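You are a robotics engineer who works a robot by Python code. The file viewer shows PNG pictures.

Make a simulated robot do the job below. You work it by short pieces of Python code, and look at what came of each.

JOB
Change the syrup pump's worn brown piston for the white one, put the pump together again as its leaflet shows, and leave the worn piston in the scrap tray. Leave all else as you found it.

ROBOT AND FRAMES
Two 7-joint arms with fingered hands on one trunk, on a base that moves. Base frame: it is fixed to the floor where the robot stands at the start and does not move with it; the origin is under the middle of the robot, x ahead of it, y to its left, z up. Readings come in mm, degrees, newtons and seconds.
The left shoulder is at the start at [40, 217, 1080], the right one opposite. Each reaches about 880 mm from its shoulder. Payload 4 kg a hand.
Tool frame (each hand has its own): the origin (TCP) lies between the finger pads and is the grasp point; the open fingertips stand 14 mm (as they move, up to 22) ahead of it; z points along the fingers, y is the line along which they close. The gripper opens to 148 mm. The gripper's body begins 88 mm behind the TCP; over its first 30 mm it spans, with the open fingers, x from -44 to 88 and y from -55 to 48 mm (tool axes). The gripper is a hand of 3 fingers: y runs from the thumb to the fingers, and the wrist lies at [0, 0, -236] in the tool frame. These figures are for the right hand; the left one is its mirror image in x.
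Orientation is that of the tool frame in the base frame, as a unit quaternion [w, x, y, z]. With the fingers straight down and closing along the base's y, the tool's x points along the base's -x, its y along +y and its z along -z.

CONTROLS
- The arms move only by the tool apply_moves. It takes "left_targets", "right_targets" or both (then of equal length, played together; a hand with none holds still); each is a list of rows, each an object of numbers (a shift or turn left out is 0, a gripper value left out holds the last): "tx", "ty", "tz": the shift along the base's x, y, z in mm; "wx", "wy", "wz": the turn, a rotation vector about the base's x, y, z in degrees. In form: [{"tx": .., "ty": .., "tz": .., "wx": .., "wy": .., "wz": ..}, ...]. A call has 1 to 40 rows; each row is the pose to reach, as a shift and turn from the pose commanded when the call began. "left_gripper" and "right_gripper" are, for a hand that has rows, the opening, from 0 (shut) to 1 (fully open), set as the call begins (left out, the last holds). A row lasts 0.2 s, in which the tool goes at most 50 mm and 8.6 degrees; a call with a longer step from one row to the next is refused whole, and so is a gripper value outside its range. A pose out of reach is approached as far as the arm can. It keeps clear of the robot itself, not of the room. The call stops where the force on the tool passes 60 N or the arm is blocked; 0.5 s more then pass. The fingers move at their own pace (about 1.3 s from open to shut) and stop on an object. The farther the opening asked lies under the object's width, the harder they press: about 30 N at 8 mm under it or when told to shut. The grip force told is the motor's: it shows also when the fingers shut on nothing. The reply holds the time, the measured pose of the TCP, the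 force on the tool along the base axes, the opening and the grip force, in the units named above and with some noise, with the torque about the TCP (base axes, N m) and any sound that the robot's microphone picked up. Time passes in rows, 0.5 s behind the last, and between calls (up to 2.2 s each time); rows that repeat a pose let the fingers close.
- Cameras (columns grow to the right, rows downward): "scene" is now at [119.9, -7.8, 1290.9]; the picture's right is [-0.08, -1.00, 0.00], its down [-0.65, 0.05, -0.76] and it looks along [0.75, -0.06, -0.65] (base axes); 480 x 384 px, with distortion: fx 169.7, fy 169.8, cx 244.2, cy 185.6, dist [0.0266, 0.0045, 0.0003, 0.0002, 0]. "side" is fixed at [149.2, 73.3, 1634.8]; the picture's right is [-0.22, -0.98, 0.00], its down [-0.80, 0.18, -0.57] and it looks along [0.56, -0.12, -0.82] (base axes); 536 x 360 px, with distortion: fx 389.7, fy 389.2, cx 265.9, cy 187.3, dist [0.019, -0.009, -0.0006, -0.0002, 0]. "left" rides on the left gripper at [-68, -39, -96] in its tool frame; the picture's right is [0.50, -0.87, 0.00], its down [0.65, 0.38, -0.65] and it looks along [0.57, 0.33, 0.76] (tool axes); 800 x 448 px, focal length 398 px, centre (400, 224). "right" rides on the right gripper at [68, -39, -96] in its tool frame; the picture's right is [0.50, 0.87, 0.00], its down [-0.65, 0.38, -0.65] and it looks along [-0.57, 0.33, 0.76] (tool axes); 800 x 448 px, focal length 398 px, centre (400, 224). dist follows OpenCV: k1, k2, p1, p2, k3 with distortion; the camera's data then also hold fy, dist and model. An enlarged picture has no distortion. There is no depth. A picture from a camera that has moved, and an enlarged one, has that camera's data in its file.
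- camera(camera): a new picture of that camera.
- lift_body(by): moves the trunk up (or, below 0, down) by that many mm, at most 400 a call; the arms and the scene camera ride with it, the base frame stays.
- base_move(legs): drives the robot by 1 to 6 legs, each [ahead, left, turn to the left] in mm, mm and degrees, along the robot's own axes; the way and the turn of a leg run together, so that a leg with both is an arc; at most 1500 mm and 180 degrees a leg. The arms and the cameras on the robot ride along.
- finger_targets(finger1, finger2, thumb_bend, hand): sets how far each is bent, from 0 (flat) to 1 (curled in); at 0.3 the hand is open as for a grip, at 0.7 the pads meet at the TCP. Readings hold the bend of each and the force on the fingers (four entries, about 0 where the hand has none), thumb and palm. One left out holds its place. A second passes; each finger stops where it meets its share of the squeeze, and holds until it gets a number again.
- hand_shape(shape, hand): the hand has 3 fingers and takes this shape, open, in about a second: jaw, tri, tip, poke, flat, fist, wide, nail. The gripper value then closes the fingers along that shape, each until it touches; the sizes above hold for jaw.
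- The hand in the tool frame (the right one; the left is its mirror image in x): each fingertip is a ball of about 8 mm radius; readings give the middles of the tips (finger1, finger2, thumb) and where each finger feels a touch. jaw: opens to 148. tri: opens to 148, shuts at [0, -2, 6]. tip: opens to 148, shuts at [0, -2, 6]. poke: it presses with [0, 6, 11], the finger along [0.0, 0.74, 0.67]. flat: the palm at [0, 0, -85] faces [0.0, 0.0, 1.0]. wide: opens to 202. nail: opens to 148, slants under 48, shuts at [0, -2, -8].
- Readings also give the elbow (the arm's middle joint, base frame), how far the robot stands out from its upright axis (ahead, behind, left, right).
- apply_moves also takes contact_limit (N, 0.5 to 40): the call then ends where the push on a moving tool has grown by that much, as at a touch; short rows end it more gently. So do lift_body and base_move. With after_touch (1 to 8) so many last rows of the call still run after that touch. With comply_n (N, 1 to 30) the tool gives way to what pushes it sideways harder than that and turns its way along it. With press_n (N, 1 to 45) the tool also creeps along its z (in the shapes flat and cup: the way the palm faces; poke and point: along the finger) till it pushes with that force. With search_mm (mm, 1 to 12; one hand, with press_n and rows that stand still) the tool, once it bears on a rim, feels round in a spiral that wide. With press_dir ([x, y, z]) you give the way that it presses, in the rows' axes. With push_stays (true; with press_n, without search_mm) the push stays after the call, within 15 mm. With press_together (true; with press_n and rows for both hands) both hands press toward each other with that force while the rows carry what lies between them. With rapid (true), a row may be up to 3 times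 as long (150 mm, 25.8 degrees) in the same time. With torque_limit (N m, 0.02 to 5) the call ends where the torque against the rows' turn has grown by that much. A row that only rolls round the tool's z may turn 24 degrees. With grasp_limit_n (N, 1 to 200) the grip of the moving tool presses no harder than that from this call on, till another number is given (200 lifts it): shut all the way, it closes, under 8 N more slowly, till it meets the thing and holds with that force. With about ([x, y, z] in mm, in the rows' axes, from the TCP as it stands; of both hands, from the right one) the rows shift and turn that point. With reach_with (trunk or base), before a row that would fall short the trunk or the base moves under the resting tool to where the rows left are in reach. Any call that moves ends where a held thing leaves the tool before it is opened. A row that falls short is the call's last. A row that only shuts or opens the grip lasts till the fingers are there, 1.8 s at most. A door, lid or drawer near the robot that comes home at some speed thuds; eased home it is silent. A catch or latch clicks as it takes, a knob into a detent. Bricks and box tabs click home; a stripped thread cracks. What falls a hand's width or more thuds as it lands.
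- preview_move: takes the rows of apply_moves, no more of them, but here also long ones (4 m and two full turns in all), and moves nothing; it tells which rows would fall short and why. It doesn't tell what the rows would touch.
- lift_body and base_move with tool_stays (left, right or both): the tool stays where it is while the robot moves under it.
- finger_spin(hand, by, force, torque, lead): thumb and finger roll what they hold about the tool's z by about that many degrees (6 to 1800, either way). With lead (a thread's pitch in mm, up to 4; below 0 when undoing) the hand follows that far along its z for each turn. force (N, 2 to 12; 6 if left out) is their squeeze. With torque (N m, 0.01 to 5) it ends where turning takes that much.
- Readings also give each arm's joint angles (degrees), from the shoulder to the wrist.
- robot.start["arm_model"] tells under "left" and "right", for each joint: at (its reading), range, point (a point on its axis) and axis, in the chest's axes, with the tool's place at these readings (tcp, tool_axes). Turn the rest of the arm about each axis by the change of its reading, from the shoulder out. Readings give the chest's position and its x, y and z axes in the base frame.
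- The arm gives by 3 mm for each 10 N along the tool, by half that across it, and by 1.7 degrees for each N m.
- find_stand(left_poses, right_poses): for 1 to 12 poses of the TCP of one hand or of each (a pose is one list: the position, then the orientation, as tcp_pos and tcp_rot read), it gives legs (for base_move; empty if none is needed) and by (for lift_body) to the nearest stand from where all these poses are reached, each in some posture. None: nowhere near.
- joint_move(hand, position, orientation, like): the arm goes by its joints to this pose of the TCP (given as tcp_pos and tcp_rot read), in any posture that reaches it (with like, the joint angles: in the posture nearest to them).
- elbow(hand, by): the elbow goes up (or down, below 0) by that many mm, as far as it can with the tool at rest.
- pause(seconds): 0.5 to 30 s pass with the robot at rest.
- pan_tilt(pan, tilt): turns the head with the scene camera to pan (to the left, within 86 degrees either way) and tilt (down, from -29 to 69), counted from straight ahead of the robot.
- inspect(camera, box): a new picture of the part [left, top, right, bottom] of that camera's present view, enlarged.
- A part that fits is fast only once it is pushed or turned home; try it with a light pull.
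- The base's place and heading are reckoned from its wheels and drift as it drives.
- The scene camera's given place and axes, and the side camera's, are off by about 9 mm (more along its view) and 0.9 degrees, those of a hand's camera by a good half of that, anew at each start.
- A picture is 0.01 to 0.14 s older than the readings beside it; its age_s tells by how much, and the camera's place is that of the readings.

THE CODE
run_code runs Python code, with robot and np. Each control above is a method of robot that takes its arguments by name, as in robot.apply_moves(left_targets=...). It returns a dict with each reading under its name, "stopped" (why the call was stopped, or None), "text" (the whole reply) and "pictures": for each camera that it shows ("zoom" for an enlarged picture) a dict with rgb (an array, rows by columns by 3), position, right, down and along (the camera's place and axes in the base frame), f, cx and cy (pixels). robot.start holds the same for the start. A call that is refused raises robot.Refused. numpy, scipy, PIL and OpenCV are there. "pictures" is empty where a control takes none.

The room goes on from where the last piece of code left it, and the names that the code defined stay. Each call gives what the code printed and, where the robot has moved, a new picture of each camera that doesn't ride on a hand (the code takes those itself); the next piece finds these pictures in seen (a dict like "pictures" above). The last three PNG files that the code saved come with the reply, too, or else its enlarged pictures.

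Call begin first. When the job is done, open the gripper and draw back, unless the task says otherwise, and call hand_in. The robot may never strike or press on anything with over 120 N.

Request:
begin()

```text
The code runs in /workdir/runs/start0.
time: 0.0
left_tcp_pos: [528.6, 179.4, 1178.9]
left_tcp_rot: [0.0, 0.0, 1.0, 0.0]
left_force: [-0.9, -0.3, -0.4]
left_moment: [-0.01, -0.02, 0.01]
left_finger_gap: 147.6
left_finger_force: 0.1
left_shape: jaw
left_bend: [0.3, 0.3, 0.3]
left_finger forces: [0.0, 0.1, 0.0, 0.0, 0.1, 0.0]
left_fingertips: [[-71.0, 41.7, 4.8], [70.6, 41.3, 5.9], [-0.3, -82.1, 6.1]]
left_joint angles: [134.8, 20.0, -113.5, 59.6, -101.6, 134.9, -103.9]
left_elbow: [297.9, 313.8, 1321.0]
right_tcp_pos: [412.3, -185.0, 1114.1]
right_tcp_rot: [-0.001, -0.001, 1.0, 0.0]
right_force: [-0.5, -0.2, -0.6]
right_moment: [0.0, -0.03, 0.03]
right_finger_gap: 147.8
right_finger_force: 0.0
right_shape: jaw
right_bend: [0.3, 0.3, 0.3]
right_finger forces: [0.0, 0.1, 0.1, 0.1, 0.1, 0.0]
right_fingertips: [[71.3, 40.7, 6.0], [-71.2, 41.1, 6.4], [0.0, -82.6, 6.1]]
right_joint angles: [121.0, 38.0, -81.8, 101.6, -114.9, 142.6, 105.2]
right_elbow: [300.3, -416.7, 1242.4]
trunk travel left (down, up): [-250.0, 256.0]
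robot x, y, heading: [-0.2, 4.9, 0.2]
stands out: [623.0, 276.0, 394.0, 488.0]
chest position: [4.2, -0.6, 1079.2]
chest axes: [[1.0, 0.0, -0.0045], [0.0, 1.0, 0.0003], [0.0045, -0.0003, 1.0]]
head pan, tilt: [-4.4, 40.5]
at 0 s; pictures: scene, side
```

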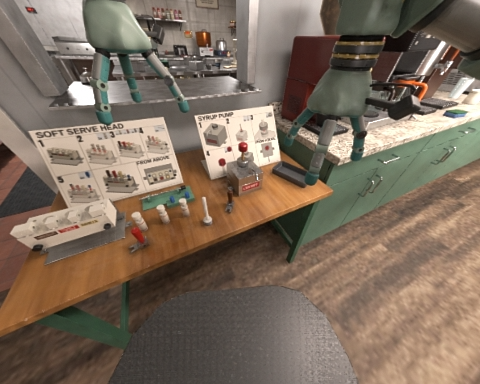

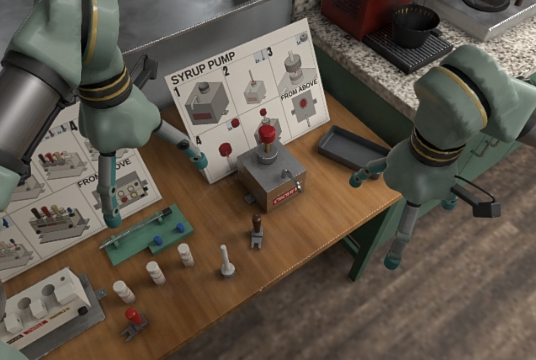

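```python
r=robot.inspect(camera="side",box=[160,10,340,190])
r2=robot.inspect(camera="side",box=[200,110,400,290])
r3=robot.inspect(camera="scene",box=[185,100,315,200])
print(r['text'])
print(robot.start.keys())
print(robot.start['arm_model'])
```

```text
1.99 times; it has an f, cx and cy of its own
dict_keys(['stopped', 'text', 'time', 'left_tcp_pos', 'left_tcp_rot', 'left_force', 'left_moment', 'left_finger_gap', 'left_finger_force', 'left_shape', 'left_bend', 'left_finger forces', 'left_fingertips', 'left_joint angles', 'left_elbow', 'right_tcp_pos', 'right_tcp_rot', 'right_force', 'right_moment', 'right_finger_gap', 'right_finger_force', 'right_shape', 'right_bend', 'right_finger forces', 'right_fingertips', 'right_joint angles', 'right_elbow', 'trunk travel left (down, up)', 'robot x, y, heading', 'stands out', 'chest position', 'chest axes', 'head pan, tilt', 'pictures', 'arm_model'])
{'left': {'at': [134.81, 19.98, -113.48, 59.55, -101.55, 134.93, -103.88], 'range': [[-66.0, 170.0], [-23.0, 147.0], [-147.0, 147.0], [2.0, 144.0], [-164.0, 164.0], [-164.0, 164.0], [-172.0, 172.0]], 'point': [[35.2, 146.8, 0.9], [35.2, 216.9, 0.9], [107.9, 254.4, 73.8], [292.8, 315.9, 242.1], [370.8, 287.2, 285.6], [516.3, 179.6, 339.6], [516.8, 179.6, 284.6]], 'axis': [[0.0, -1.0, 0.0003], [-0.7079, 0.0002, 0.7064], [-0.6638, -0.3419, -0.6651], [0.5531, 0.3742, -0.7444], [-0.7704, 0.5699, -0.286], [-0.2121, 0.8408, 0.498], [-0.0081, 0.0005, 1.0]], 'slides': [False, False, False, False, False, False, False], 'tcp': [518.2, 179.5, 104.0], 'tool_axes': [[-1.0, -0.0004, -0.0081], [-0.0004, 1.0, -0.0005], [0.0081, -0.0005, -1.0]]}, 'right': {'at': [121.02, 38.05, -81.75, 101.63, -114.87, 142.55, 105.17], 'range': [[-66.0, 170.0], [-23.0, 147.0], [-147.0, 147.0], [2.0, 144.0], [-164.0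, 164.0], [-164.0, 164.0], [-172.0, 172.0]], 'point': [[35.2, -146.0, 1.0], [35.2, -216.2, 1.1], [108.9, -283.7, 45.9], [294.5, -417.8, 163.7], [343.8, -352.3, 209.3], [400.9, -184.6, 274.9], [401.3, -184.6, 219.9]], 'axis': [[0.0, -1.0, 0.0003], [0.5192, -0.0003, -0.8547], [0.6731, -0.6161, 0.4091], [-0.5894, -0.1127, 0.8], [0.302, 0.8877, 0.3475], [-0.223, 0.8358, -0.5018], [0.0076, 0.0001, -1.0]], 'slides': [False, False, False, False, False, False, False], 'tcp': [402.7, -184.6, 39.2], 'tool_axes': [[-1.0, -0.0003, -0.0076], [-0.0003, 1.0, 0.0001], [0.0076, 0.0001, -1.0]]}}
at 0 s; pictures: 002_zoom.png, 003_zoom.png, 004_zoom.png
```

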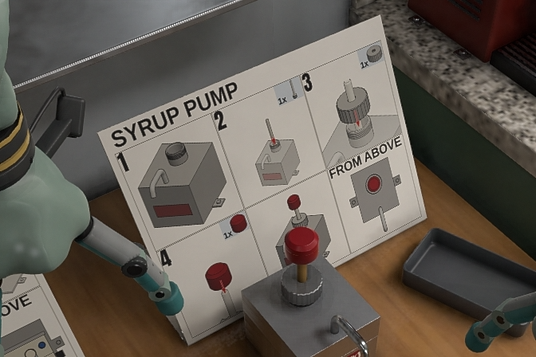

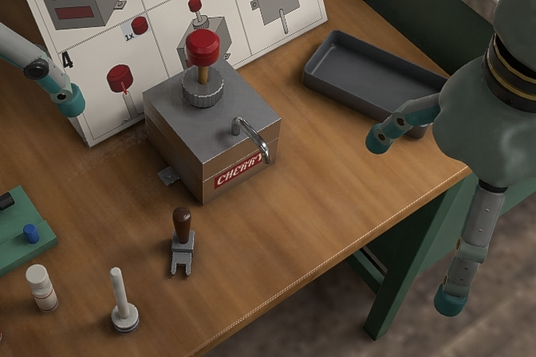

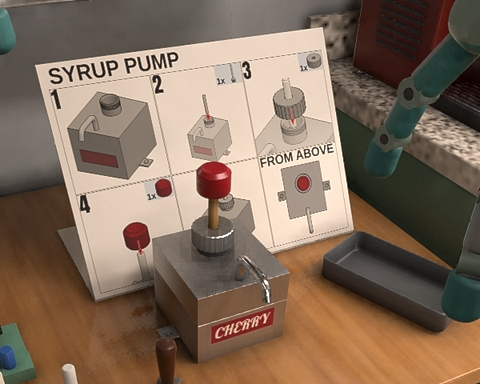

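```python
r=robot.inspect(camera="side",box=[230,30,330,100])
r2=robot.inspect(camera="side",box=[200,90,300,190])
r3=robot.inspect(camera="scene",box=[220,108,280,160])
print(r['text'],r2['text'],r3['text'])
```

```text
5.13 times; it has an f, cx and cy of its own 3.58 times; it has an f, cx and cy of its own 7.44 times; it has an f, cx and cy of its own
at 0 s; pictures: 005_zoom.png, 006_zoom.png, 007_zoom.png
```

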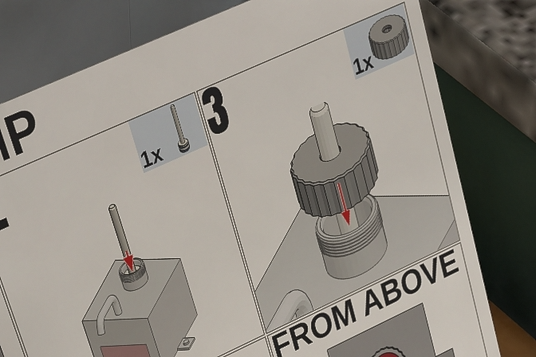

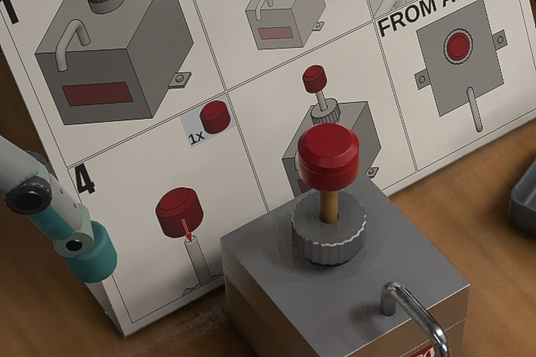

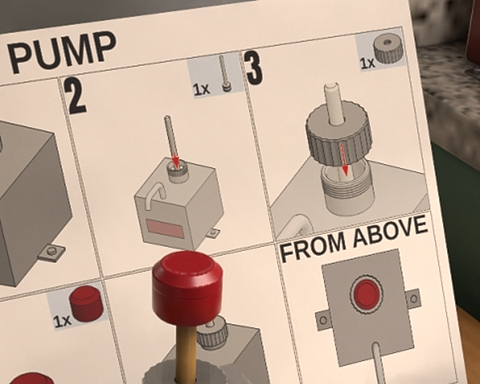

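```python
import cv2, numpy as np
from PIL import Image
from scipy.spatial.transform import Rotation as Rot
np.set_printoptions(precision=2,suppress=True)
def cam(name):
    r=robot.camera(camera=name); return r['pictures'][name]
def zoom(name,box):
    r=robot.inspect(camera=name,box=[int(b) for b in box]); return r['pictures']['zoom']
def save(p,fn,scale=1):
    im=Image.fromarray(np.asarray(p['rgb'] if isinstance(p,dict) else p).astype(np.uint8))
    if scale!=1: im=im.resize((int(im.width*scale),int(im.height*scale)),Image.LANCZOS)
    im.save(fn)
def ray(p,u,v):
    fx=p['f']; fy=p.get('fy',fx)
    if p.get('dist') is not None:
        K=np.array([[fx,0,p['cx']],[0,fy,p['cy']],[0,0,1.]])
        x,y=cv2.undistortPoints(np.array([[[u,v]]],float),K,np.array(p['dist'],float))[0,0]
    else:
        x=(u-p['cx'])/fx; y=(v-p['cy'])/fy
    d=x*np.array(p['right'])+y*np.array(p['down'])+np.array(p['along'])
    return np.array(p['position'],float), d/np.linalg.norm(d)
def proj(p,X):
    d=np.array(X,float)-np.array(p['position'])
    x=d@np.array(p['right']);y=d@np.array(p['down']);z=d@np.array(p['along'])
    fx=p['f']; fy=p.get('fy',fx)
    if p.get('dist') is not None:
        K=np.array([[fx,0,p['cx']],[0,fy,p['cy']],[0,0,1.]])
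        return cv2.projectPoints(np.array([[x,y,z]]),np.zeros(3),np.zeros(3),K,np.array(p['dist'],float))[0].ravel()
    return np.array([p['cx']+fx*x/z,p['cy']+fy*y/z])
def tri(*obs):
    A=np.zeros((3,3));b=np.zeros(3);rs=[]
    for p,u,v in obs:
        o,d=ray(p,u,v);M=np.eye(3)-np.outer(d,d);A+=M;b+=M@o;rs.append((o,M))
    X=np.linalg.solve(A,b)
    return X,[round(float(np.linalg.norm(M@(X-o))),1) for o,M in rs]
def onz(p,u,v,z):
    o,d=ray(p,u,v); return o+d*(z-o[2])/d[2]
zs=r2['pictures']['zoom']; 
zside=zoom('side',[200,110,400,290]); zscene=zoom('scene',[185,100,315,200])
for k,v in zside.items():
    if k!='rgb': print(k,v)
print('knob top',tri((zside,204,39),(zscene,214,169)))
print('spout base',tri((zside,236,132),(zscene,240,277)))
print('box front corner bottom',tri((zside,204,203),(zscene,199,363)))
print('box front corner top',tri((zside,203,165),(zscene,197,300)))
print('white top',tri((zside,116,270),(zscene,68,367)))
print('brown handle top',tri((zside,182,211),(zscene,165,341)))
L=cam('left');R=cam('right')
save(L,'L.png');save(R,'R.png')
```

```text
position [ 149.2   73.3 1634.8]
right [-0.22 -0.98  0.  ]
down [-0.8   0.18 -0.57]
along [ 0.56 -0.12 -0.82]
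f 773.1
cx 200.4
cy 153.4
age_s 0.043
knob top (array([755.43, -58.63, 967.57]), [6.8, 6.8])
spout base (array([684.78, -82.78, 870.77]), [7.3, 7.3])
box front corner bottom (array([647.79, -33.94, 777.53]), [8.7, 8.7])
box front corner top (array([642.93, -32.34, 874.76]), [7.3, 7.3])
white top (array([509.17,  85.74, 915.84]), [4.6, 4.6])
brown handle top (array([592.03,   3.17, 865.02]), [7.0, 7.0])
at 0 s; pictures: L.png, R.png
```

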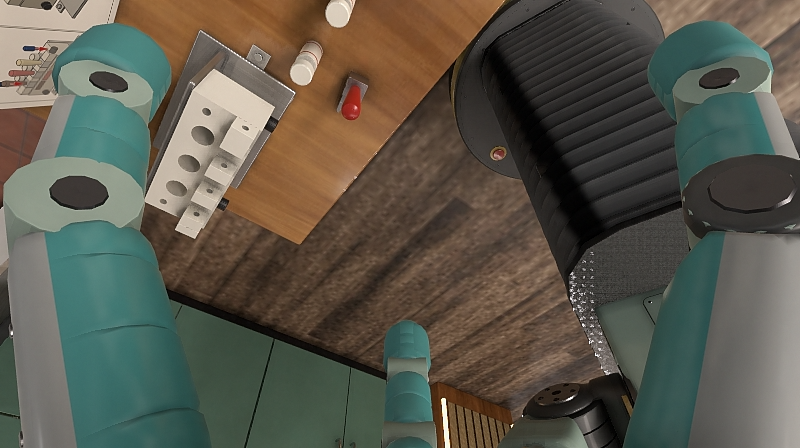

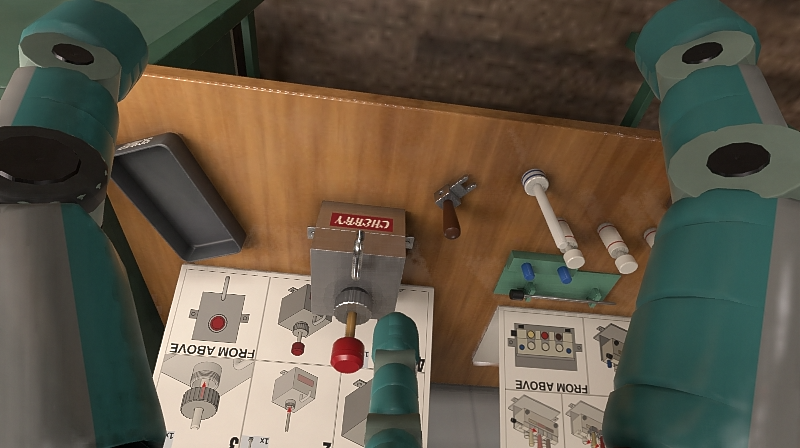

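```python
for k,v in R.items():
    if k!='rgb': print(k,v)
za=zoom('right',[270,190,450,390]); zb=zoom('right',[470,150,650,290]); zc=zoom('right',[90,110,290,280])
save(za,'a.png');save(zb,'b.png');save(zc,'c.png')
for nm,o in {'knob top':((zside,204,39),(zscene,214,169),(R,347,363)),'white top':((zside,116,270),(zscene,68,367),(R,567,257)),'handle':((zside,182,211),(zscene,165,341),(R,452,234))}.items():
    print(nm,tri(*o),tri(o[0],o[2]),tri(o[1],o[2]))
```

```text
position [ 343.6 -224.2 1209.8]
right [-0.5   0.87  0.  ]
down [0.66 0.38 0.65]
along [ 0.56  0.33 -0.76]
f 397.5
cx 400.0
cy 224.0
age_s 0.031
knob top (array([759.16, -59.27, 961.03]), [7.8, 7.2, 5.7]) (array([756.  , -63.19, 961.94]), [5.7, 5.7]) (array([768.48, -54.05, 953.85]), [4.6, 4.6])
white top (array([516.53,  86.45, 907.83]), [4.7, 5.5, 2.6]) (array([515.14,  81.64, 912.07]), [1.5, 1.5]) (array([523.28,  93.95, 900.09]), [0.6, 0.6])
handle (array([602.13,   1.22, 847.99]), [6.7, 9.6, 6.2]) (array([599.22,  -4.32, 849.48]), [4.0, 4.0]) (array([609.79,   7.78, 837.57]), [6.6, 6.6])
at 0 s; pictures: a.png, b.png, c.png
```

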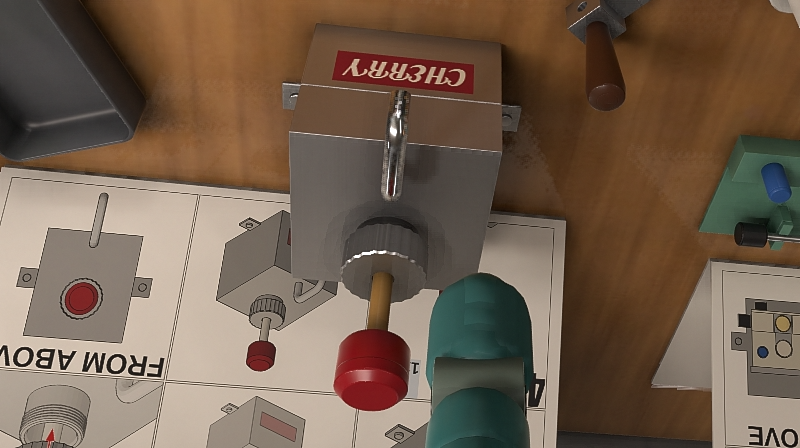

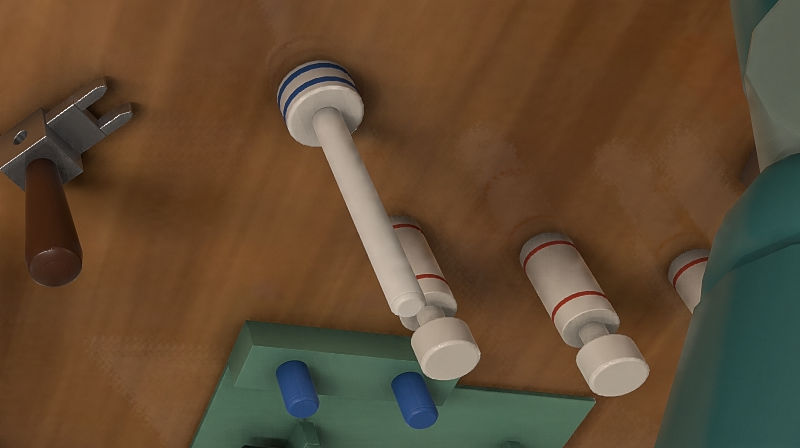

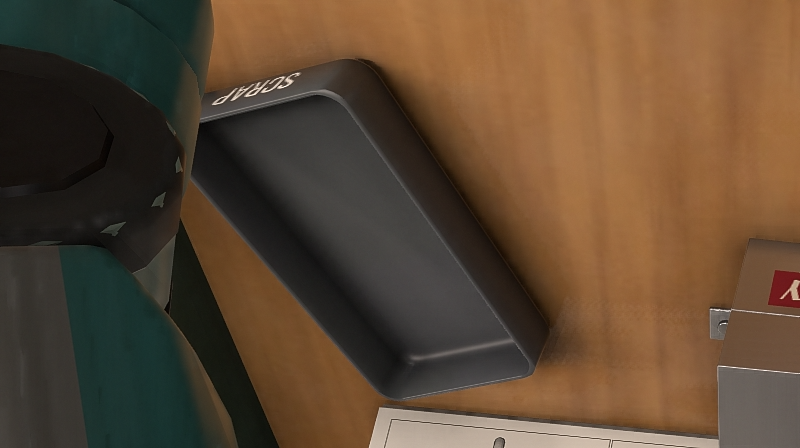

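```python
S=robot.start['pictures']['scene']; D=robot.start['pictures']['side']
def unz(z,base,u,v):
    # zoom px -> ray obs
    return (z,u,v)
print('white base',tri((zside,125,322),(zb,318,92)))
print('box FL bottom',tri((zside,204,203),(zscene,199,363),(za,501,44)))
print('box FL top',tri((zside,203,165),(zscene,197,300),(za,501,152)))
print('box FR top',tri((zside,282,117),(zscene,289,273),(za,289,131)))
zt=755
for nm,(u,v) in {'e1':(0,333),'e2':(333,193),'e3':(150,267)}.items(): print(nm,onz(S,u,v,zt))
for nm,(u,v) in {'e1':(150,66),'e2':(660,133)}.items(): print('R',nm,onz(R,u,v,zt))
for nm,(u,v) in {'tray1':(355,70),'tray2':(535,370),'tray3':(392,398)}.items(): print('R',nm,onz(zc,u,v,zt+25))
print('leaf TL',tri((D,165,75),(S,195,115)),'TR',tri((D,307,18),(S,273,106)))
print('leaf BL',onz(R,434,288,zt),'BR',onz(R,182,265,zt))
print('leg', onz(S,291,262,0), onz(S,120,345,0))
q=[0,0,1,0]
print(robot.find_stand(right_poses=[[760,-59,960]+q,[760,-59,1080]+q,[760,-59,880]+q,[520,86,890]+q,[720,-260,800]+q])['text'])
```

```text
white base (array([515.55,  83.48, 767.53]), [1.2, 1.2])
box FL bottom (array([653.63, -35.85, 765.81]), [8.6, 9.9, 5.5])
box FL top (array([654.64, -34.97, 859.34]), [6.8, 9.4, 4.1])
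box FR top (array([ 704.18, -145.77,  855.42]), [10.0, 10.2, 4.3])
e1 [264.23 546.54 755.  ]
e2 [ 656.17 -456.33  755.  ]
e3 [379.54 262.85 755.  ]
R e1 [ 620.03 -388.15  755.  ]
R e2 [387.3  181.29 755.  ]
R tray1 [ 680.19 -343.28  780.  ]
R tray2 [ 829.69 -219.87  780.  ]
R tray3 [ 894.63 -286.37  780.  ]
leaf TL (array([ 917.61,  147.49, 1032.16]), [3.0, 3.0]) TR (array([1103.98, -249.  , 1009.08]), [5.6, 5.6])
leaf BL [781.25  98.6  755.  ] BR [ 940.58 -295.24  755.  ]
leg [ 696.71 -410.02    0.  ] [335.51 656.63   0.  ]
legs: [[225.0, 0.0, 0.0], [0.0, 0.0, 15.0]]
by: 100.0
at 0 s; pictures: scene, side
```

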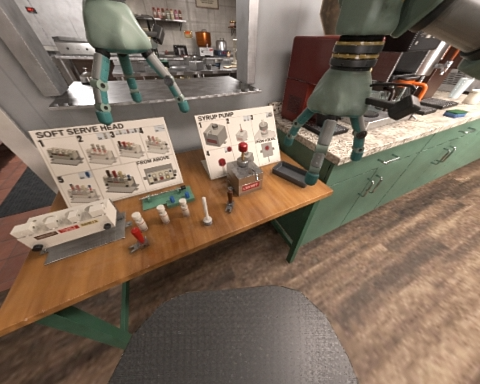

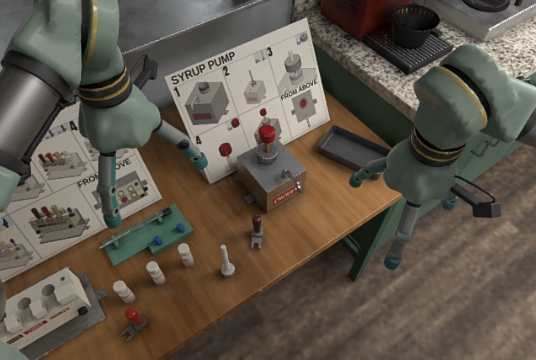

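```python
n=np.array([0.925,0.379,0]);t=np.array([-0.379,0.925,0])
def nt(X): return np.array([X@n,X@t,X[2]])
print('counter corner',nt(onz(S,335,166,900)),nt(onz(S,480,116,900)),nt(onz(S,275,115,900)))
print('cab foot',nt(onz(S,312,243,0)),nt(onz(S,480,178,0)))
print('table corner',nt(onz(S,333,193,755)))
for uv in [(452,80),(470,150),(500,178),(660,20)]:
    print('base rim',onz(L,*uv,250),onz(L,*uv,100))
for uv in [(484,60),(520,165),(568,275),(583,248)]:
    o,d=ray(L,*uv); print(uv,[ (o+d*(z-o[2])/d[2]) for z in (300,600,800,950)])
robot.pan_tilt(pan=0,tilt=69)
p=cam('scene');save(p,'a.png',2)
zl=zoom('left',[420,0,800,448]);save(zl,'b.png')
robot.pan_tilt(pan=-50,tilt=40)
p=cam('scene');save(p,'c.png',2)
robot.pan_tilt(pan=0,tilt=45)
```

```text
counter corner [ 455.86 -637.54  900.  ] [  447.89 -1802.56   900.  ] [1068.75 -768.55  900.  ]
cab foot [ 537.89 -900.44    0.  ] [  339.73 -3219.83     0.  ]
table corner [ 434.   -670.79  755.  ]
base rim [185.11 217.08 250.  ] [125.09 228.44 100.  ]
base rim [-29.96 259.15 250.  ] [-121.45  276.67  100.  ]
base rim [-168.11  217.91  250.  ] [-279.82  229.39  100.  ]
base rim [  69.55 -269.95  250.  ] [  -7.38 -329.85  100.  ]
(484, 60) [array([210.75, 126.48, 300.  ]), array([329.06, 130.46, 600.  ]), array([407.93, 133.11, 800.  ]), array([467.09, 135.09, 950.  ])]
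(520, 165) [array([-116.91,  148.15,  300.  ]), array([102.21, 145.46, 600.  ]), array([248.29, 143.66, 800.  ]), array([357.85, 142.32, 950.  ])]
(568, 275) [array([-660.66,  150.25,  300.  ]), array([-274.25,  146.91,  600.  ]), array([-16.64, 144.69, 800.  ]), array([176.56, 143.02, 950.  ])]
(583, 248) [array([-547.63,   69.97,  300.  ]), array([-195.99,   91.33,  600.  ]), array([ 38.43, 105.57, 800.  ]), array([214.25, 116.25, 950.  ])]
at 4 s; pictures: scene, side, a.png, b.png, c.png
```

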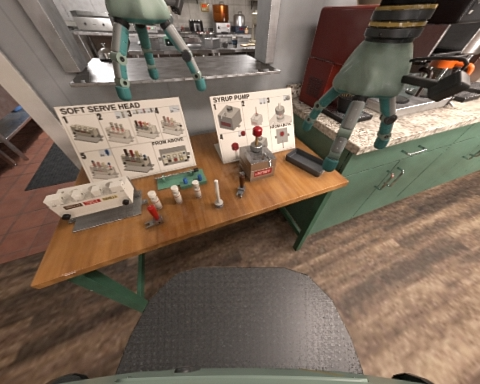

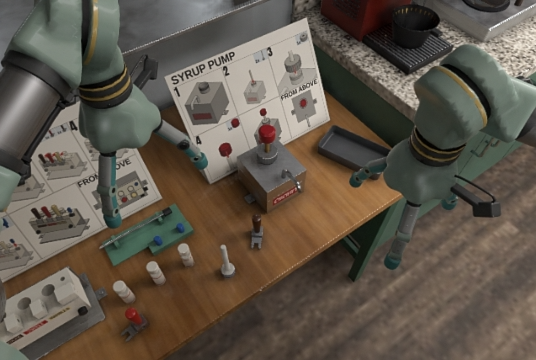

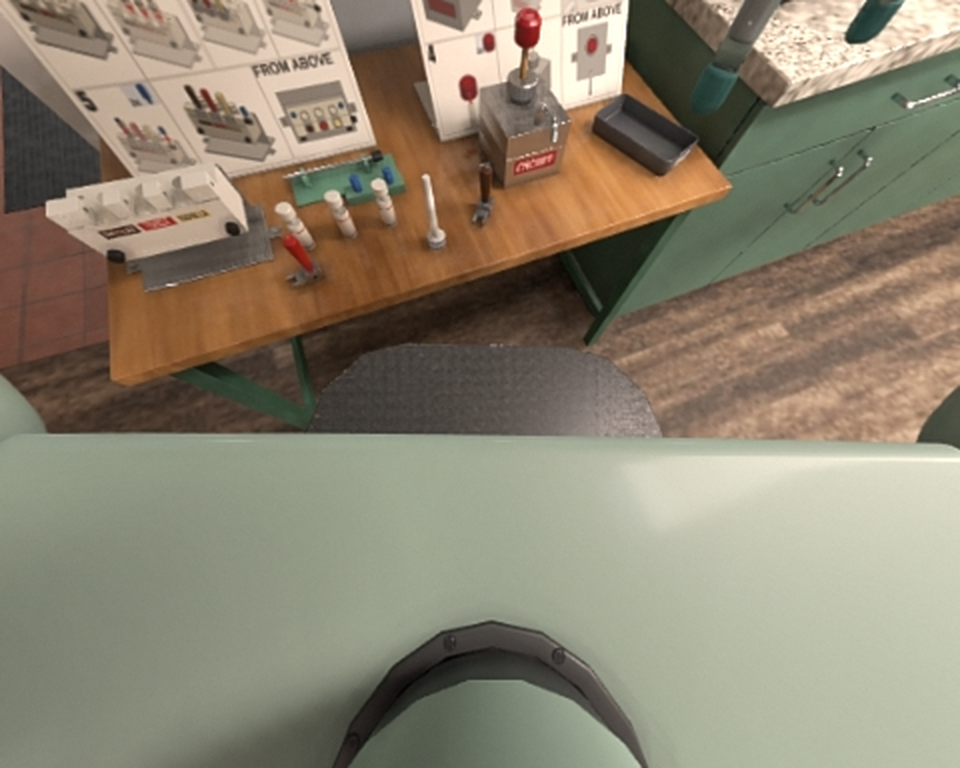

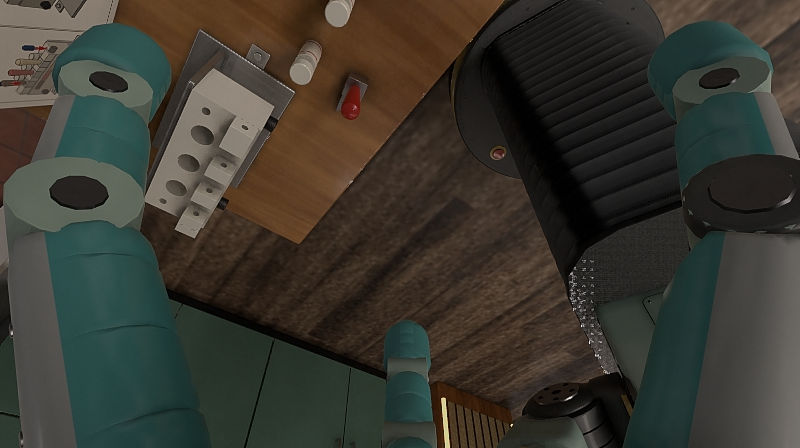

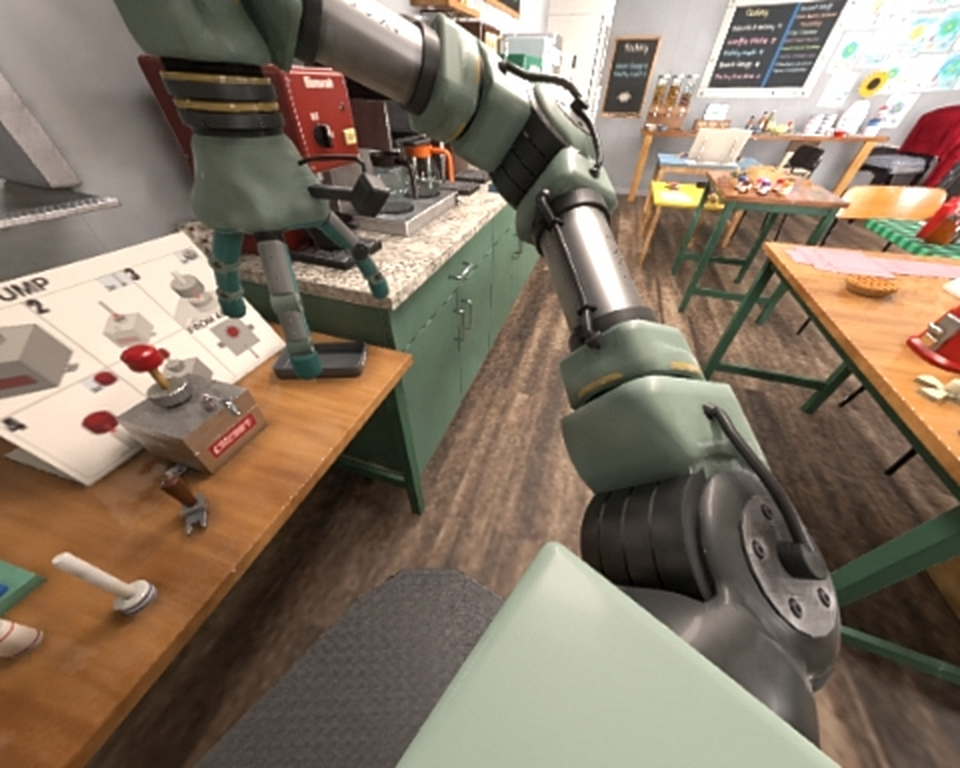

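```python
print(nt(onz(p,384,122,750)),nt(onz(p,480,235,750)),nt(onz(p,480,335,50)))
print('counter',nt(onz(p,196,152,900)),'table corner',nt(onz(p,206,178,755)))
def st(r,h='right'):
    print('stopped:',r['stopped'],'| t',r['time'])
    for hh in ([h] if h else ['left','right']):
        print(hh,'pos',r[hh+'_tcp_pos'],'rot',r[hh+'_tcp_rot'],'F',r[hh+'_force'],'M',r[hh+'_moment'],'gap',r[hh+'_finger_gap'],'gf',r[hh+'_finger_force'])
r=robot.base_move(legs=[[0,0,22],[105,-230,0]],contact_limit=15)
print(r['text'])
```

```text
[ -636.95 -1888.64   750.  ] [-628.33 -711.96  750.  ] [-1079.15  -712.97    50.  ]
counter [ 479.71 -703.65  900.  ] table corner [ 451.  -703.1  755. ]
time: 13.7
left_tcp_pos: [603.9, 189.3, 1178.2]
left_tcp_rot: [-0.001, -0.189, 0.982, 0.0]
left_force: [0.4, 0.7, -0.8]
left_moment: [-0.02, -0.01, 0.02]
left_finger_gap: 147.6
left_finger_force: 0.0
left_shape: jaw
left_bend: [0.3, 0.3, 0.3]
left_finger forces: [0.0, 0.1, 0.0, 0.1, 0.0, 0.1]
left_fingertips: [[-71.0, 41.7, 4.8], [70.6, 41.3, 5.9], [-0.3, -82.1, 6.1]]
left_joint angles: [134.8, 19.9, -113.6, 59.4, -101.5, 135.0, -104.0]
left_elbow: [340.4, 228.9, 1316.3]
right_tcp_pos: [631.6, -191.4, 1114.3]
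right_tcp_rot: [-0.001, -0.189, 0.982, 0.001]
right_force: [0.5, -0.8, 0.4]
right_moment: [0.0, -0.01, -0.01]
right_finger_gap: 147.8
right_finger_force: 0.0
right_shape: jaw
right_bend: [0.3, 0.3, 0.3]
right_finger forces: [0.0, 0.1, 0.1, 0.0, 0.0, 0.0]
right_fingertips: [[71.3, 40.7, 6.0], [-71.2, 41.1, 6.4], [0.0, -82.6, 6.1]]
right_joint angles: [121.0, 38.0, -81.8, 101.6, -114.9, 142.5, 105.1]
right_elbow: [612.0, -449.8, 1241.3]
trunk travel left (down, up): [-250.0, 256.0]
robot x, y, heading: [176.4, -174.3, 22.0]
stands out: [624.0, 276.0, 394.0, 488.0]
chest position: [184.5, -170.4, 1079.7]
chest axes: [[0.9286, 0.371, -0.0045], [-0.371, 0.9286, 0.0001], [0.0042, 0.0015, 1.0]]
head pan, tilt: [0.1, 45.0]
at 14 s; pictures: scene, side
```

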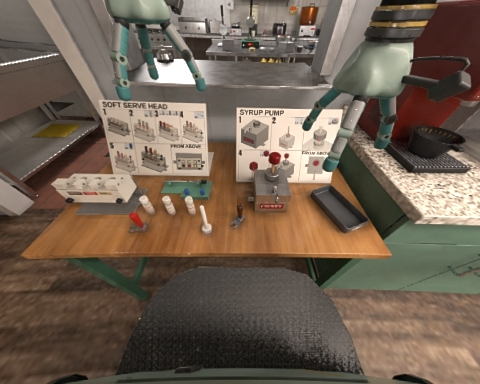

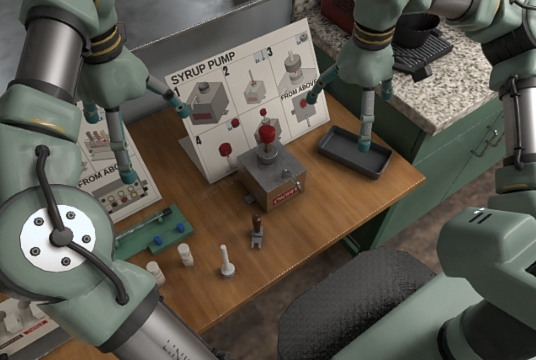

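```python
TH=22.0
RW=Rot.from_euler('z',TH,degrees=True).as_matrix()   # work->base
def W(X): return RW.T@np.array(X,float)
def B(X): return RW@np.array(X,float)
R0=np.diag([-1.,1,-1])
def q2R(q): return Rot.from_quat([q[1],q[2],q[3],q[0]]).as_matrix()
def R2q(M):
    q=Rot.from_matrix(M).as_quat(); return [float(q[3]),float(q[0]),float(q[1]),float(q[2])]
def Rz(a): return Rot.from_euler('z',a,degrees=True).as_matrix()
def Rx(a): return Rot.from_euler('x',a,degrees=True).as_matrix()
def Ry(a): return Rot.from_euler('y',a,degrees=True).as_matrix()
def down(psi): return Rz(psi)@R0
last={'r':r}
def upd(r):
    if 'right_tcp_pos' in r: last['r']=r
    return r
def pose(h,r=None):
    r=r or last['r']; return W(r[h+'_tcp_pos']), RW.T@q2R(r[h+'_tcp_rot'])
def yaw(M):
    A=M@R0.T; return np.degrees(np.arctan2(A[1,0],A[0,0]))
def st(r=None,h='right'):
    r=r or last['r']
    for hh in ([h] if h else ['left','right']):
        P,M=pose(hh,r)
        print(f"[{r['time']}] stop={r['stopped']} {hh} P={P} yaw={yaw(M):.1f} z={np.round(M[:,2]*1000)} F={W(r[hh+'_force'])} M={W(r[hh+'_moment'])} gap={r[hh+'_finger_gap']} gf={r[hh+'_finger_force']}")
def mkrows(d,rv,step=40,astep=8,hold=0):
    nrow=int(max(1,np.ceil(np.linalg.norm(d)/step),np.ceil(np.linalg.norm(rv)/astep)))
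    db=B(d);rb=B(rv);rows=[]
    for i in list(range(1,nrow+1))+[nrow]*hold:
        s=i/nrow
        rows.append(dict(tx=float(db[0]*s),ty=float(db[1]*s),tz=float(db[2]*s),wx=float(rb[0]*s),wy=float(rb[1]*s),wz=float(rb[2]*s)))
    return rows
def rel(h,d=(0,0,0),rv=(0,0,0),step=40,astep=8,hold=0,grip=None,**kw):
    a={h+'_targets':mkrows(np.array(d,float),np.array(rv,float),step,astep,hold)}
    if grip is not None: a[h+'_gripper']=float(grip)
    return upd(robot.apply_moves(**a,**kw))
def delta(h,P,M):
    P0,M0=pose(h)
    d=np.zeros(3) if P is None else np.array(P,float)-P0
    rv=np.zeros(3) if M is None else Rot.from_matrix(M@M0.T).as_rotvec(degrees=True)
    return d,rv
def goto(h,P=None,M=None,**kw):
    d,rv=delta(h,P,M); return rel(h,d,rv,**kw)
def prev(h,P=None,M=None):
    d,rv=delta(h,P,M); print(robot.preview_move(**{h+'_targets':mkrows(d,rv)})['text'])
r=upd(robot.lift_body(by=100)); st(h=None)
print(W([760,-59,960]),W([516,84,900]))
R=cam('right'); np.set_printoptions(precision=5); print({k:v for k,v in R.items() if k!='rgb'}); np.set_printoptions(precision=2)
print(robot.camera(camera='right').keys())
save(R,'a.png')
prev('right',[640,-340,1080],down(0))
prev('right',[682,-340,1100],down(0))
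prev('right',[682,-340,880],down(0))
prev('right',[510,-115,880],down(0))
```

```text
[15.6] stop=None left P=[ 631.89  -51.57 1277.  ] yaw=-0.2 z=[   -2.     0. -1000.] F=[-0.67 -0.59  0.8 ] M=[-0.02 -0.03  0.03] gap=147.6 gf=0.0
[15.6] stop=None right P=[ 514.07 -414.99 1212.7 ] yaw=-0.2 z=[   -4.     3. -1000.] F=[ 0.74 -0.3   0.3 ] M=[ 0.02 -0.03 -0.02] gap=147.8 gf=0.0
[ 682.56 -339.4   960.  ] [ 509.89 -115.41  900.  ]
{'position': array([ 583.8, -253.8, 1307.6]), 'right': array([-0.7864,  0.6176,  0.003 ]), 'down': array([0.4693, 0.5945, 0.653 ]), 'along': array([ 0.4015,  0.515 , -0.7574]), 'f': 397.5, 'cx': 400.0, 'cy': 224.0, 'age_s': 0.024}
dict_keys(['stopped', 'text', 'taken', 'pictures'])
every row is in reach
right fingertips at the last pose, as now bent (base frame): [[638.0, -64.0, 1075.0], [770.0, -11.0, 1076.0], [750.0, -152.0, 1076.0]]
every row is in reach
right fingertips at the last pose, as now bent (base frame): [[677.0, -48.0, 1095.0], [809.0, 5.0, 1096.0], [789.0, -136.0, 1096.0]]
every row is in reach
right fingertips at the last pose, as now bent (base frame): [[677.0, -48.0, 875.0], [809.0, 5.0, 876.0], [789.0, -136.0, 876.0]]
every row is in reach
right fingertips at the last pose, as now bent (base frame): [[433.0, 96.0, 875.0], [565.0, 149.0, 876.0], [545.0, 8.0, 876.0]]
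at 16 s; pictures: scene, side, a.png
```

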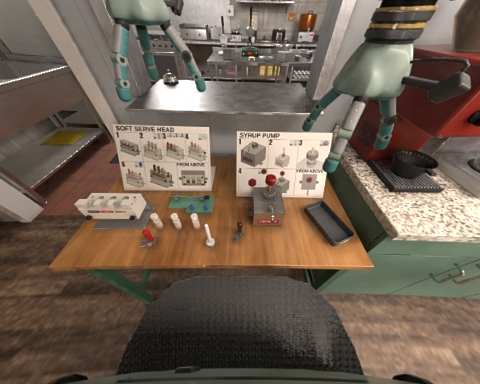

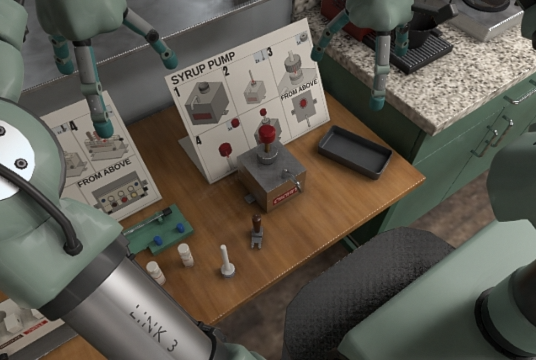

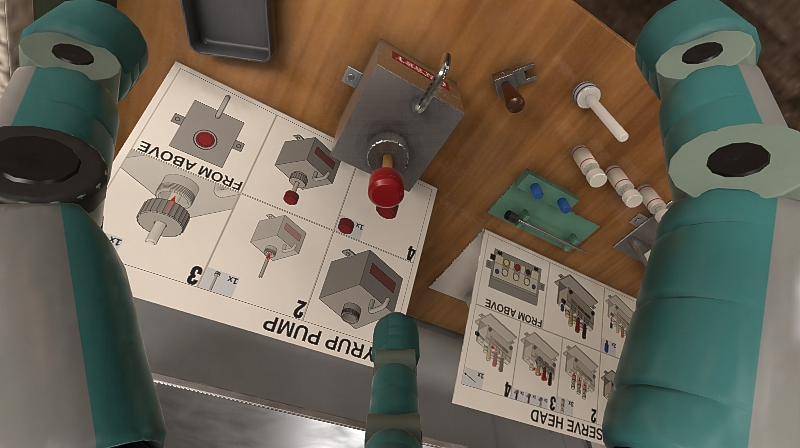

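```python
views=[]
def snap(h,tag=None):
    p=cam(h); P,M=pose(h)
    p=dict(p); p['P']=P;p['M']=M;p['h']=h;p['tag']=tag
    return p
def settle(h=None,s=0.5):
    return upd(robot.pause(seconds=s))
for P,psi in [([560,-400,1120],0),([620,-390,1060],0),([660,-320,1100],-30),([640,-420,1080],35),([720,-420,1100],80),([740,-370,1120],130),([700,-300,1100],180)]:
    r=goto('right',P,down(psi)); settle(); st(); print(last['r']['right_joint angles'])
    if r['stopped']: break
    views.append(snap('right'))
def mosaic(ps,fn,cols=2,scale=1):
    ims=[np.asarray(p['rgb'] if isinstance(p,dict) else p) for p in ps]
    h=max(i.shape[0] for i in ims);w=max(i.shape[1] for i in ims)
    rows=(len(ims)+cols-1)//cols
    A=np.zeros((rows*h,cols*w,3),np.uint8)
    for k,i in enumerate(ims): A[(k//cols)*h:(k//cols)*h+i.shape[0],(k%cols)*w:(k%cols)*w+i.shape[1]]=i
    save(A,fn,scale)
mosaic(views[:4],'a.png');mosaic(views[4:],'b.png')
```

```text
[18.0] stop=None right P=[ 559.59 -399.52 1122.1 ] yaw=-0.3 z=[    2.    -0. -1000.] F=[-0.8  -0.11 -1.  ] M=[-0.01  0.01  0.02] gap=147.8 gf=0.0
[108.2, 36.6, -81.8, 103.1, -119.7, 132.1, 111.6]
[19.6] stop=None right P=[ 619.7  -391.66 1058.  ] yaw=0.4 z=[    0.     2. -1000.] F=[0.35 0.07 0.8 ] M=[ 0.03 -0.    0.  ] gap=147.8 gf=0.2
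[101.0, 32.4, -85.2, 93.2, -123.7, 124.4, 107.8]
[21.8] stop=None right P=[ 659.51 -318.77 1101.2 ] yaw=-30.0 z=[   -3.    -1. -1000.] F=[ 0.26 -0.43  0.1 ] M=[-0.01  0.    0.  ] gap=147.8 gf=0.1
[104.0, 18.1, -83.6, 74.3, -127.3, 130.4, 130.6]
[25.1] stop=None right P=[ 639.61 -420.09 1080.6 ] yaw=35.0 z=[   -4.     2. -1000.] F=[-0.3  -0.74  0.4 ] M=[0.04 0.03 0.  ] gap=147.8 gf=0.1
[107.5, 33.5, -92.7, 86.6, -117.2, 120.8, 67.1]
[27.5] stop=None right P=[ 721.37 -418.72 1099.8 ] yaw=80.2 z=[    2.     8. -1000.] F=[-0.   -1.08 -0.1 ] M=[ 0.02  0.   -0.03] gap=147.8 gf=0.0
[110.8, 21.6, -102.5, 57.5, -111.2, 118.2, 4.6]
[30.8] stop=None right P=[ 738.25 -370.   1119.6 ] yaw=129.8 z=[    5.     4. -1000.] F=[0.37 0.39 0.5 ] M=[ 0.01 -0.03 -0.01] gap=147.8 gf=0.0
[112.7, 10.9, -107.8, 43.4, -106.0, 119.5, -50.1]
[33.4] stop=None right P=[ 699.74 -300.62 1099.8 ] yaw=179.9 z=[   -0.    -2. -1000.] F=[-0.17 -0.69 -0.8 ] M=[-0.   -0.01 -0.01] gap=147.8 gf=0.1
[112.9, 9.9, -105.5, 58.5, -102.5, 113.1, -81.2]
at 33 s; pictures: scene, side, a.png, b.png
```

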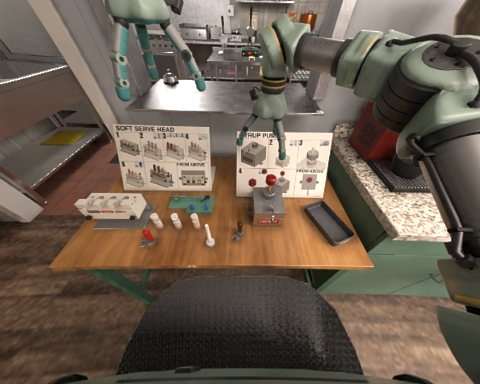

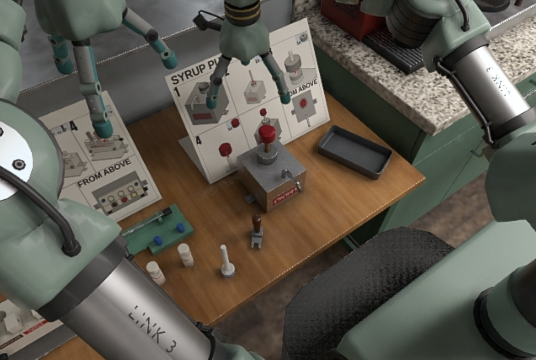

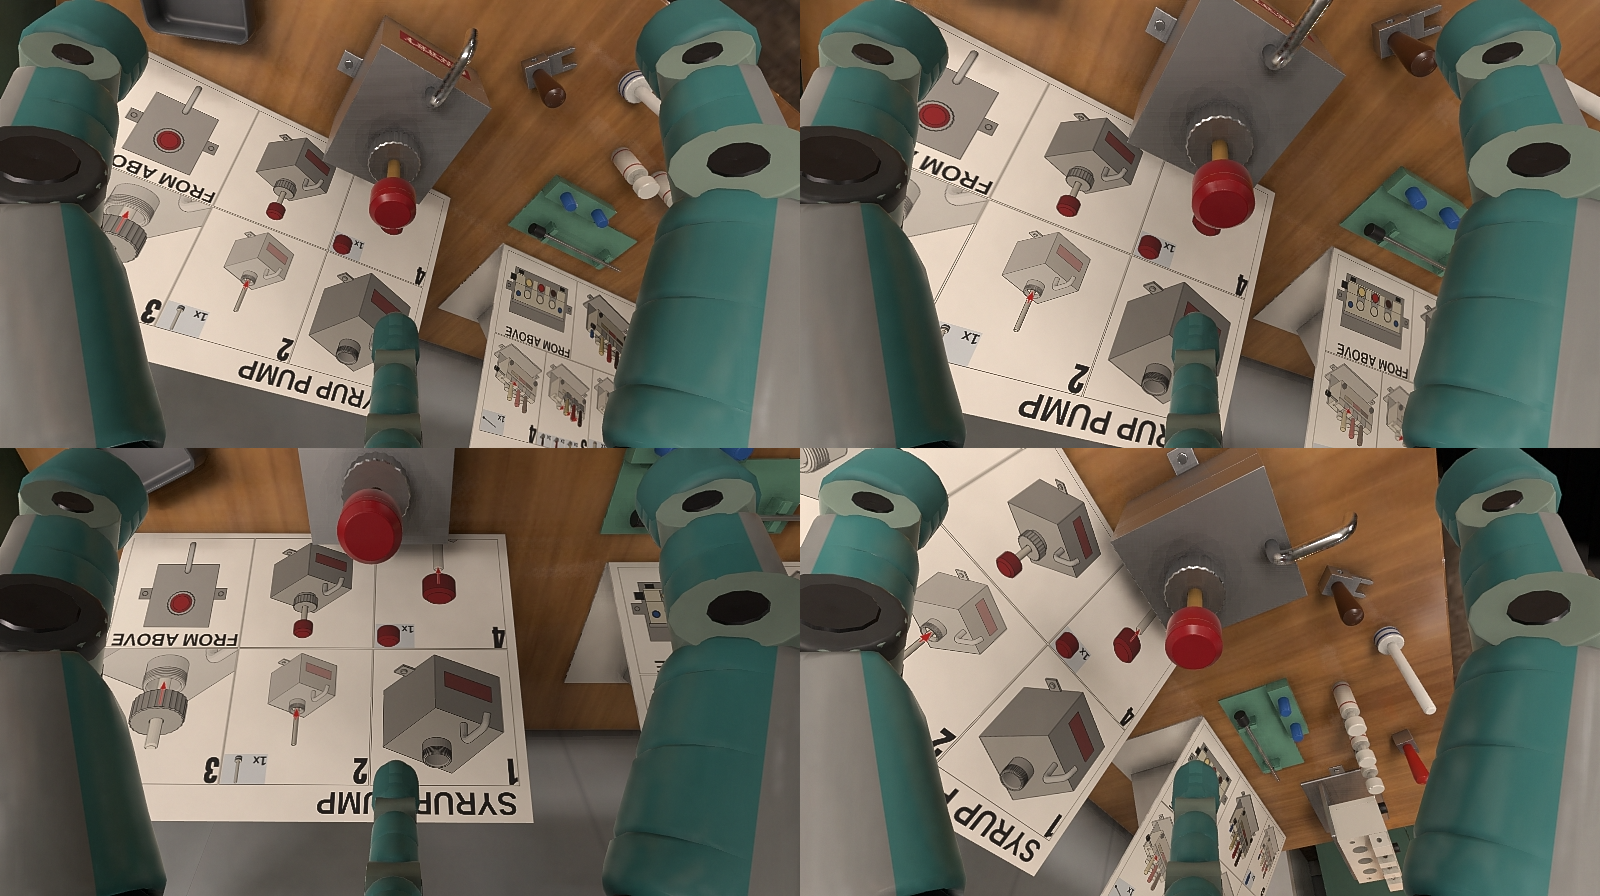

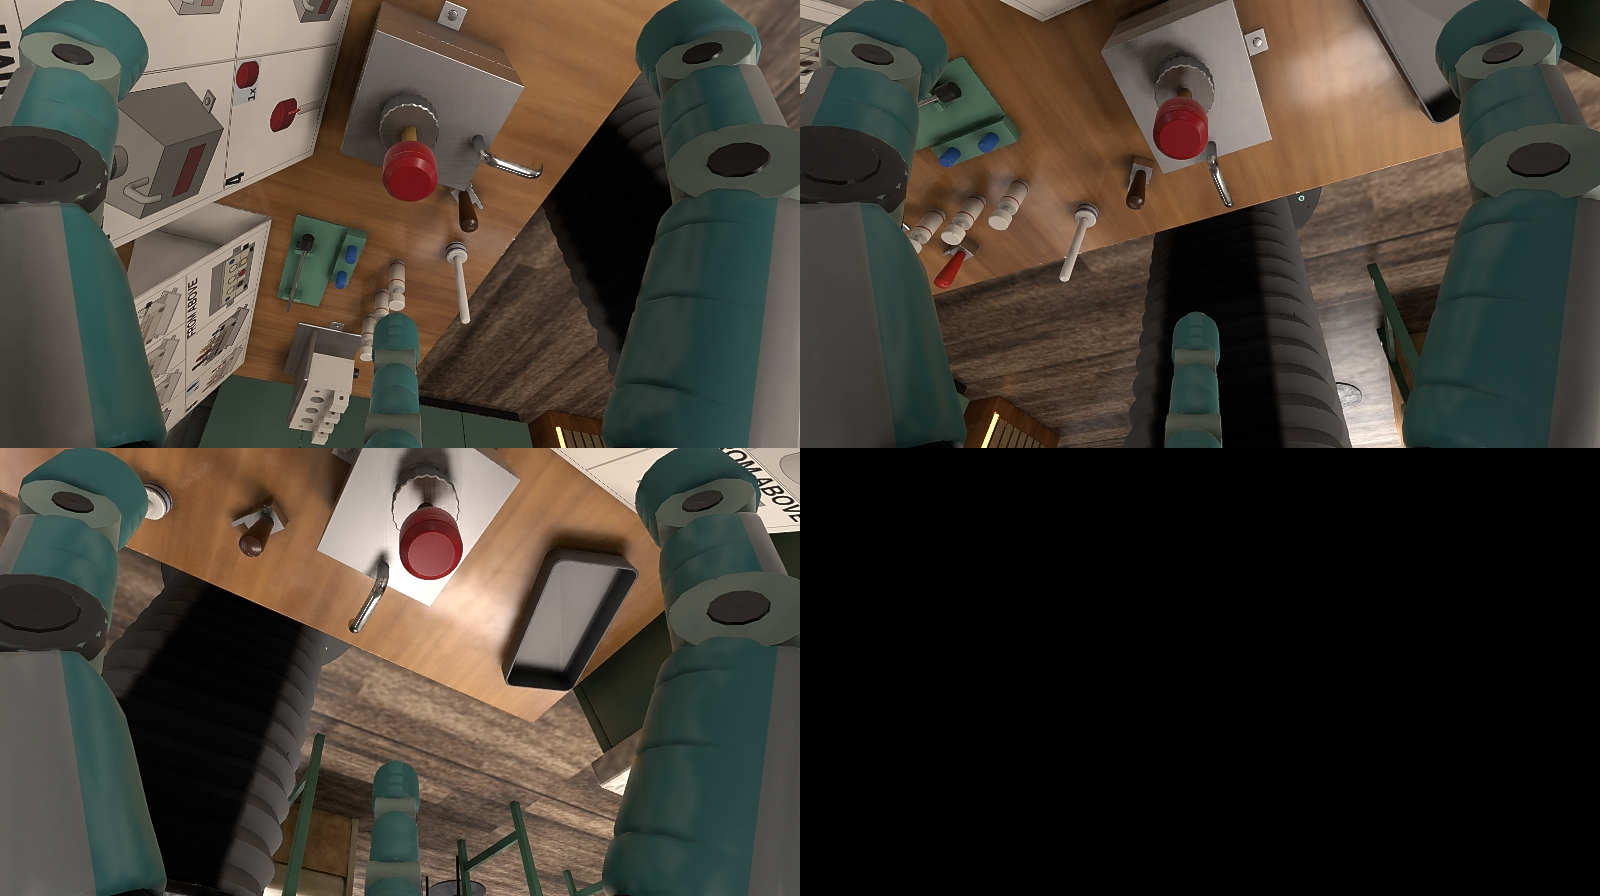

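```python
Ps=[];Cs=[];Ys=[]
for i in range(6):
    settle(); P,M=pose('right'); Ps.append(P); Ys.append(Rot.from_matrix(M@down(180).T).as_rotvec(degrees=True)); c=cam('right'); Cs.append(np.r_[W(c['position']),W(c['along'])*1000])
print(np.array(Ps));print(np.array(Ys));print(np.array(Cs))
for P,M in [([680,-400,1100],down(90)),([640,-430,1070],Rx(20)@down(50)),([600,-380,1050],Ry(-20)@down(-10)),([660,-330,1080],Rx(-20)@down(-10)),([600,-360,1100],Ry(15)@down(0)),([540,-360,1000],down(-30))]:
    d,rv=delta('right',P,M)
    tx=robot.preview_move(right_targets=mkrows(d,rv))['text']
    if not tx.startswith('every row'): print('skip',P,tx); continue
    r=goto('right',P,M); settle(); st(); print(last['r']['right_joint angles'])
    if r['stopped']: break
    views.append(snap('right'))
mosaic(views[7:],'a.png')
```

```text
[[ 700.24 -299.63 1099.7 ]
 [ 700.24 -299.63 1099.8 ]
 [ 700.28 -299.54 1099.7 ]
 [ 700.28 -299.54 1099.7 ]
 [ 700.28 -299.54 1099.7 ]
 [ 700.28 -299.54 1099.7 ]]
[[-0.11  0.02 -0.1 ]
 [-0.11  0.02 -0.1 ]
 [-0.11  0.02 -0.1 ]
 [-0.11  0.02 -0.1 ]
 [-0.11  0.02 -0.1 ]
 [-0.11  0.02 -0.1 ]]
[[ 766.52 -260.51 1195.   -565.8  -328.36 -756.4 ]
 [ 766.52 -260.51 1195.   -565.71 -328.39 -756.4 ]
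 [ 766.56 -260.42 1195.   -565.71 -328.39 -756.4 ]
 [ 766.56 -260.42 1195.   -565.75 -328.49 -756.4 ]
 [ 766.56 -260.42 1195.   -565.75 -328.49 -756.4 ]
 [ 766.56 -260.42 1195.   -565.75 -328.49 -756.4 ]]
[40.5] stop=None right P=[ 680.45 -400.14 1101.4 ] yaw=90.4 z=[   -2.    -1. -1000.] F=[ 0.41 -0.06 -0.8 ] M=[-0.01  0.    0.01] gap=147.8 gf=0.0
[111.6, 25.7, -99.7, 72.0, -111.4, 118.1, 5.2]
[42.9] stop=None right P=[ 639.77 -431.7  1068.8 ] yaw=47.9 z=[  -1.  337. -942.] F=[-0.93  0.37  0.1 ] M=[0.   0.   0.01] gap=147.8 gf=0.1
[97.3, 43.8, -80.5, 87.4, -107.3, 110.3, 51.0]
[45.6] stop=None right P=[ 600.51 -379.92 1050.1 ] yaw=-10.1 z=[ 345.   -1. -939.] F=[ 0.56  0.31 -0.2 ] M=[-0.01 -0.01  0.01] gap=147.8 gf=0.0
[96.9, 37.7, -80.3, 118.3, -138.8, 118.4, 138.6]
[47.4] stop=None right P=[ 660.26 -328.13 1081.2 ] yaw=-9.8 z=[  -4. -338. -941.] F=[-0.48 -0.13 -0.2 ] M=[ 0.01 -0.    0.  ] gap=147.8 gf=0.1
[110.0, 9.0, -101.8, 70.5, -128.8, 134.1, 108.3]
[49.2] stop=None right P=[ 599.07 -360.79 1100.  ] yaw=0.1 z=[-254.   -5. -967.] F=[-0.58 -0.63  0.5 ] M=[-0.02 -0.    0.  ] gap=147.8 gf=0.0
[107.5, 24.0, -92.0, 78.3, -114.0, 135.5, 96.6]
[51.3] stop=None right P=[ 539.85 -360.27  998.1 ] yaw=-30.1 z=[   -1.     7. -1000.] F=[0.   0.54 0.4 ] M=[0.   0.01 0.02] gap=147.8 gf=0.0
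[89.5, 34.0, -78.3, 114.3, -129.4, 124.7, 156.9]
at 51 s; pictures: scene, side, a.png
```

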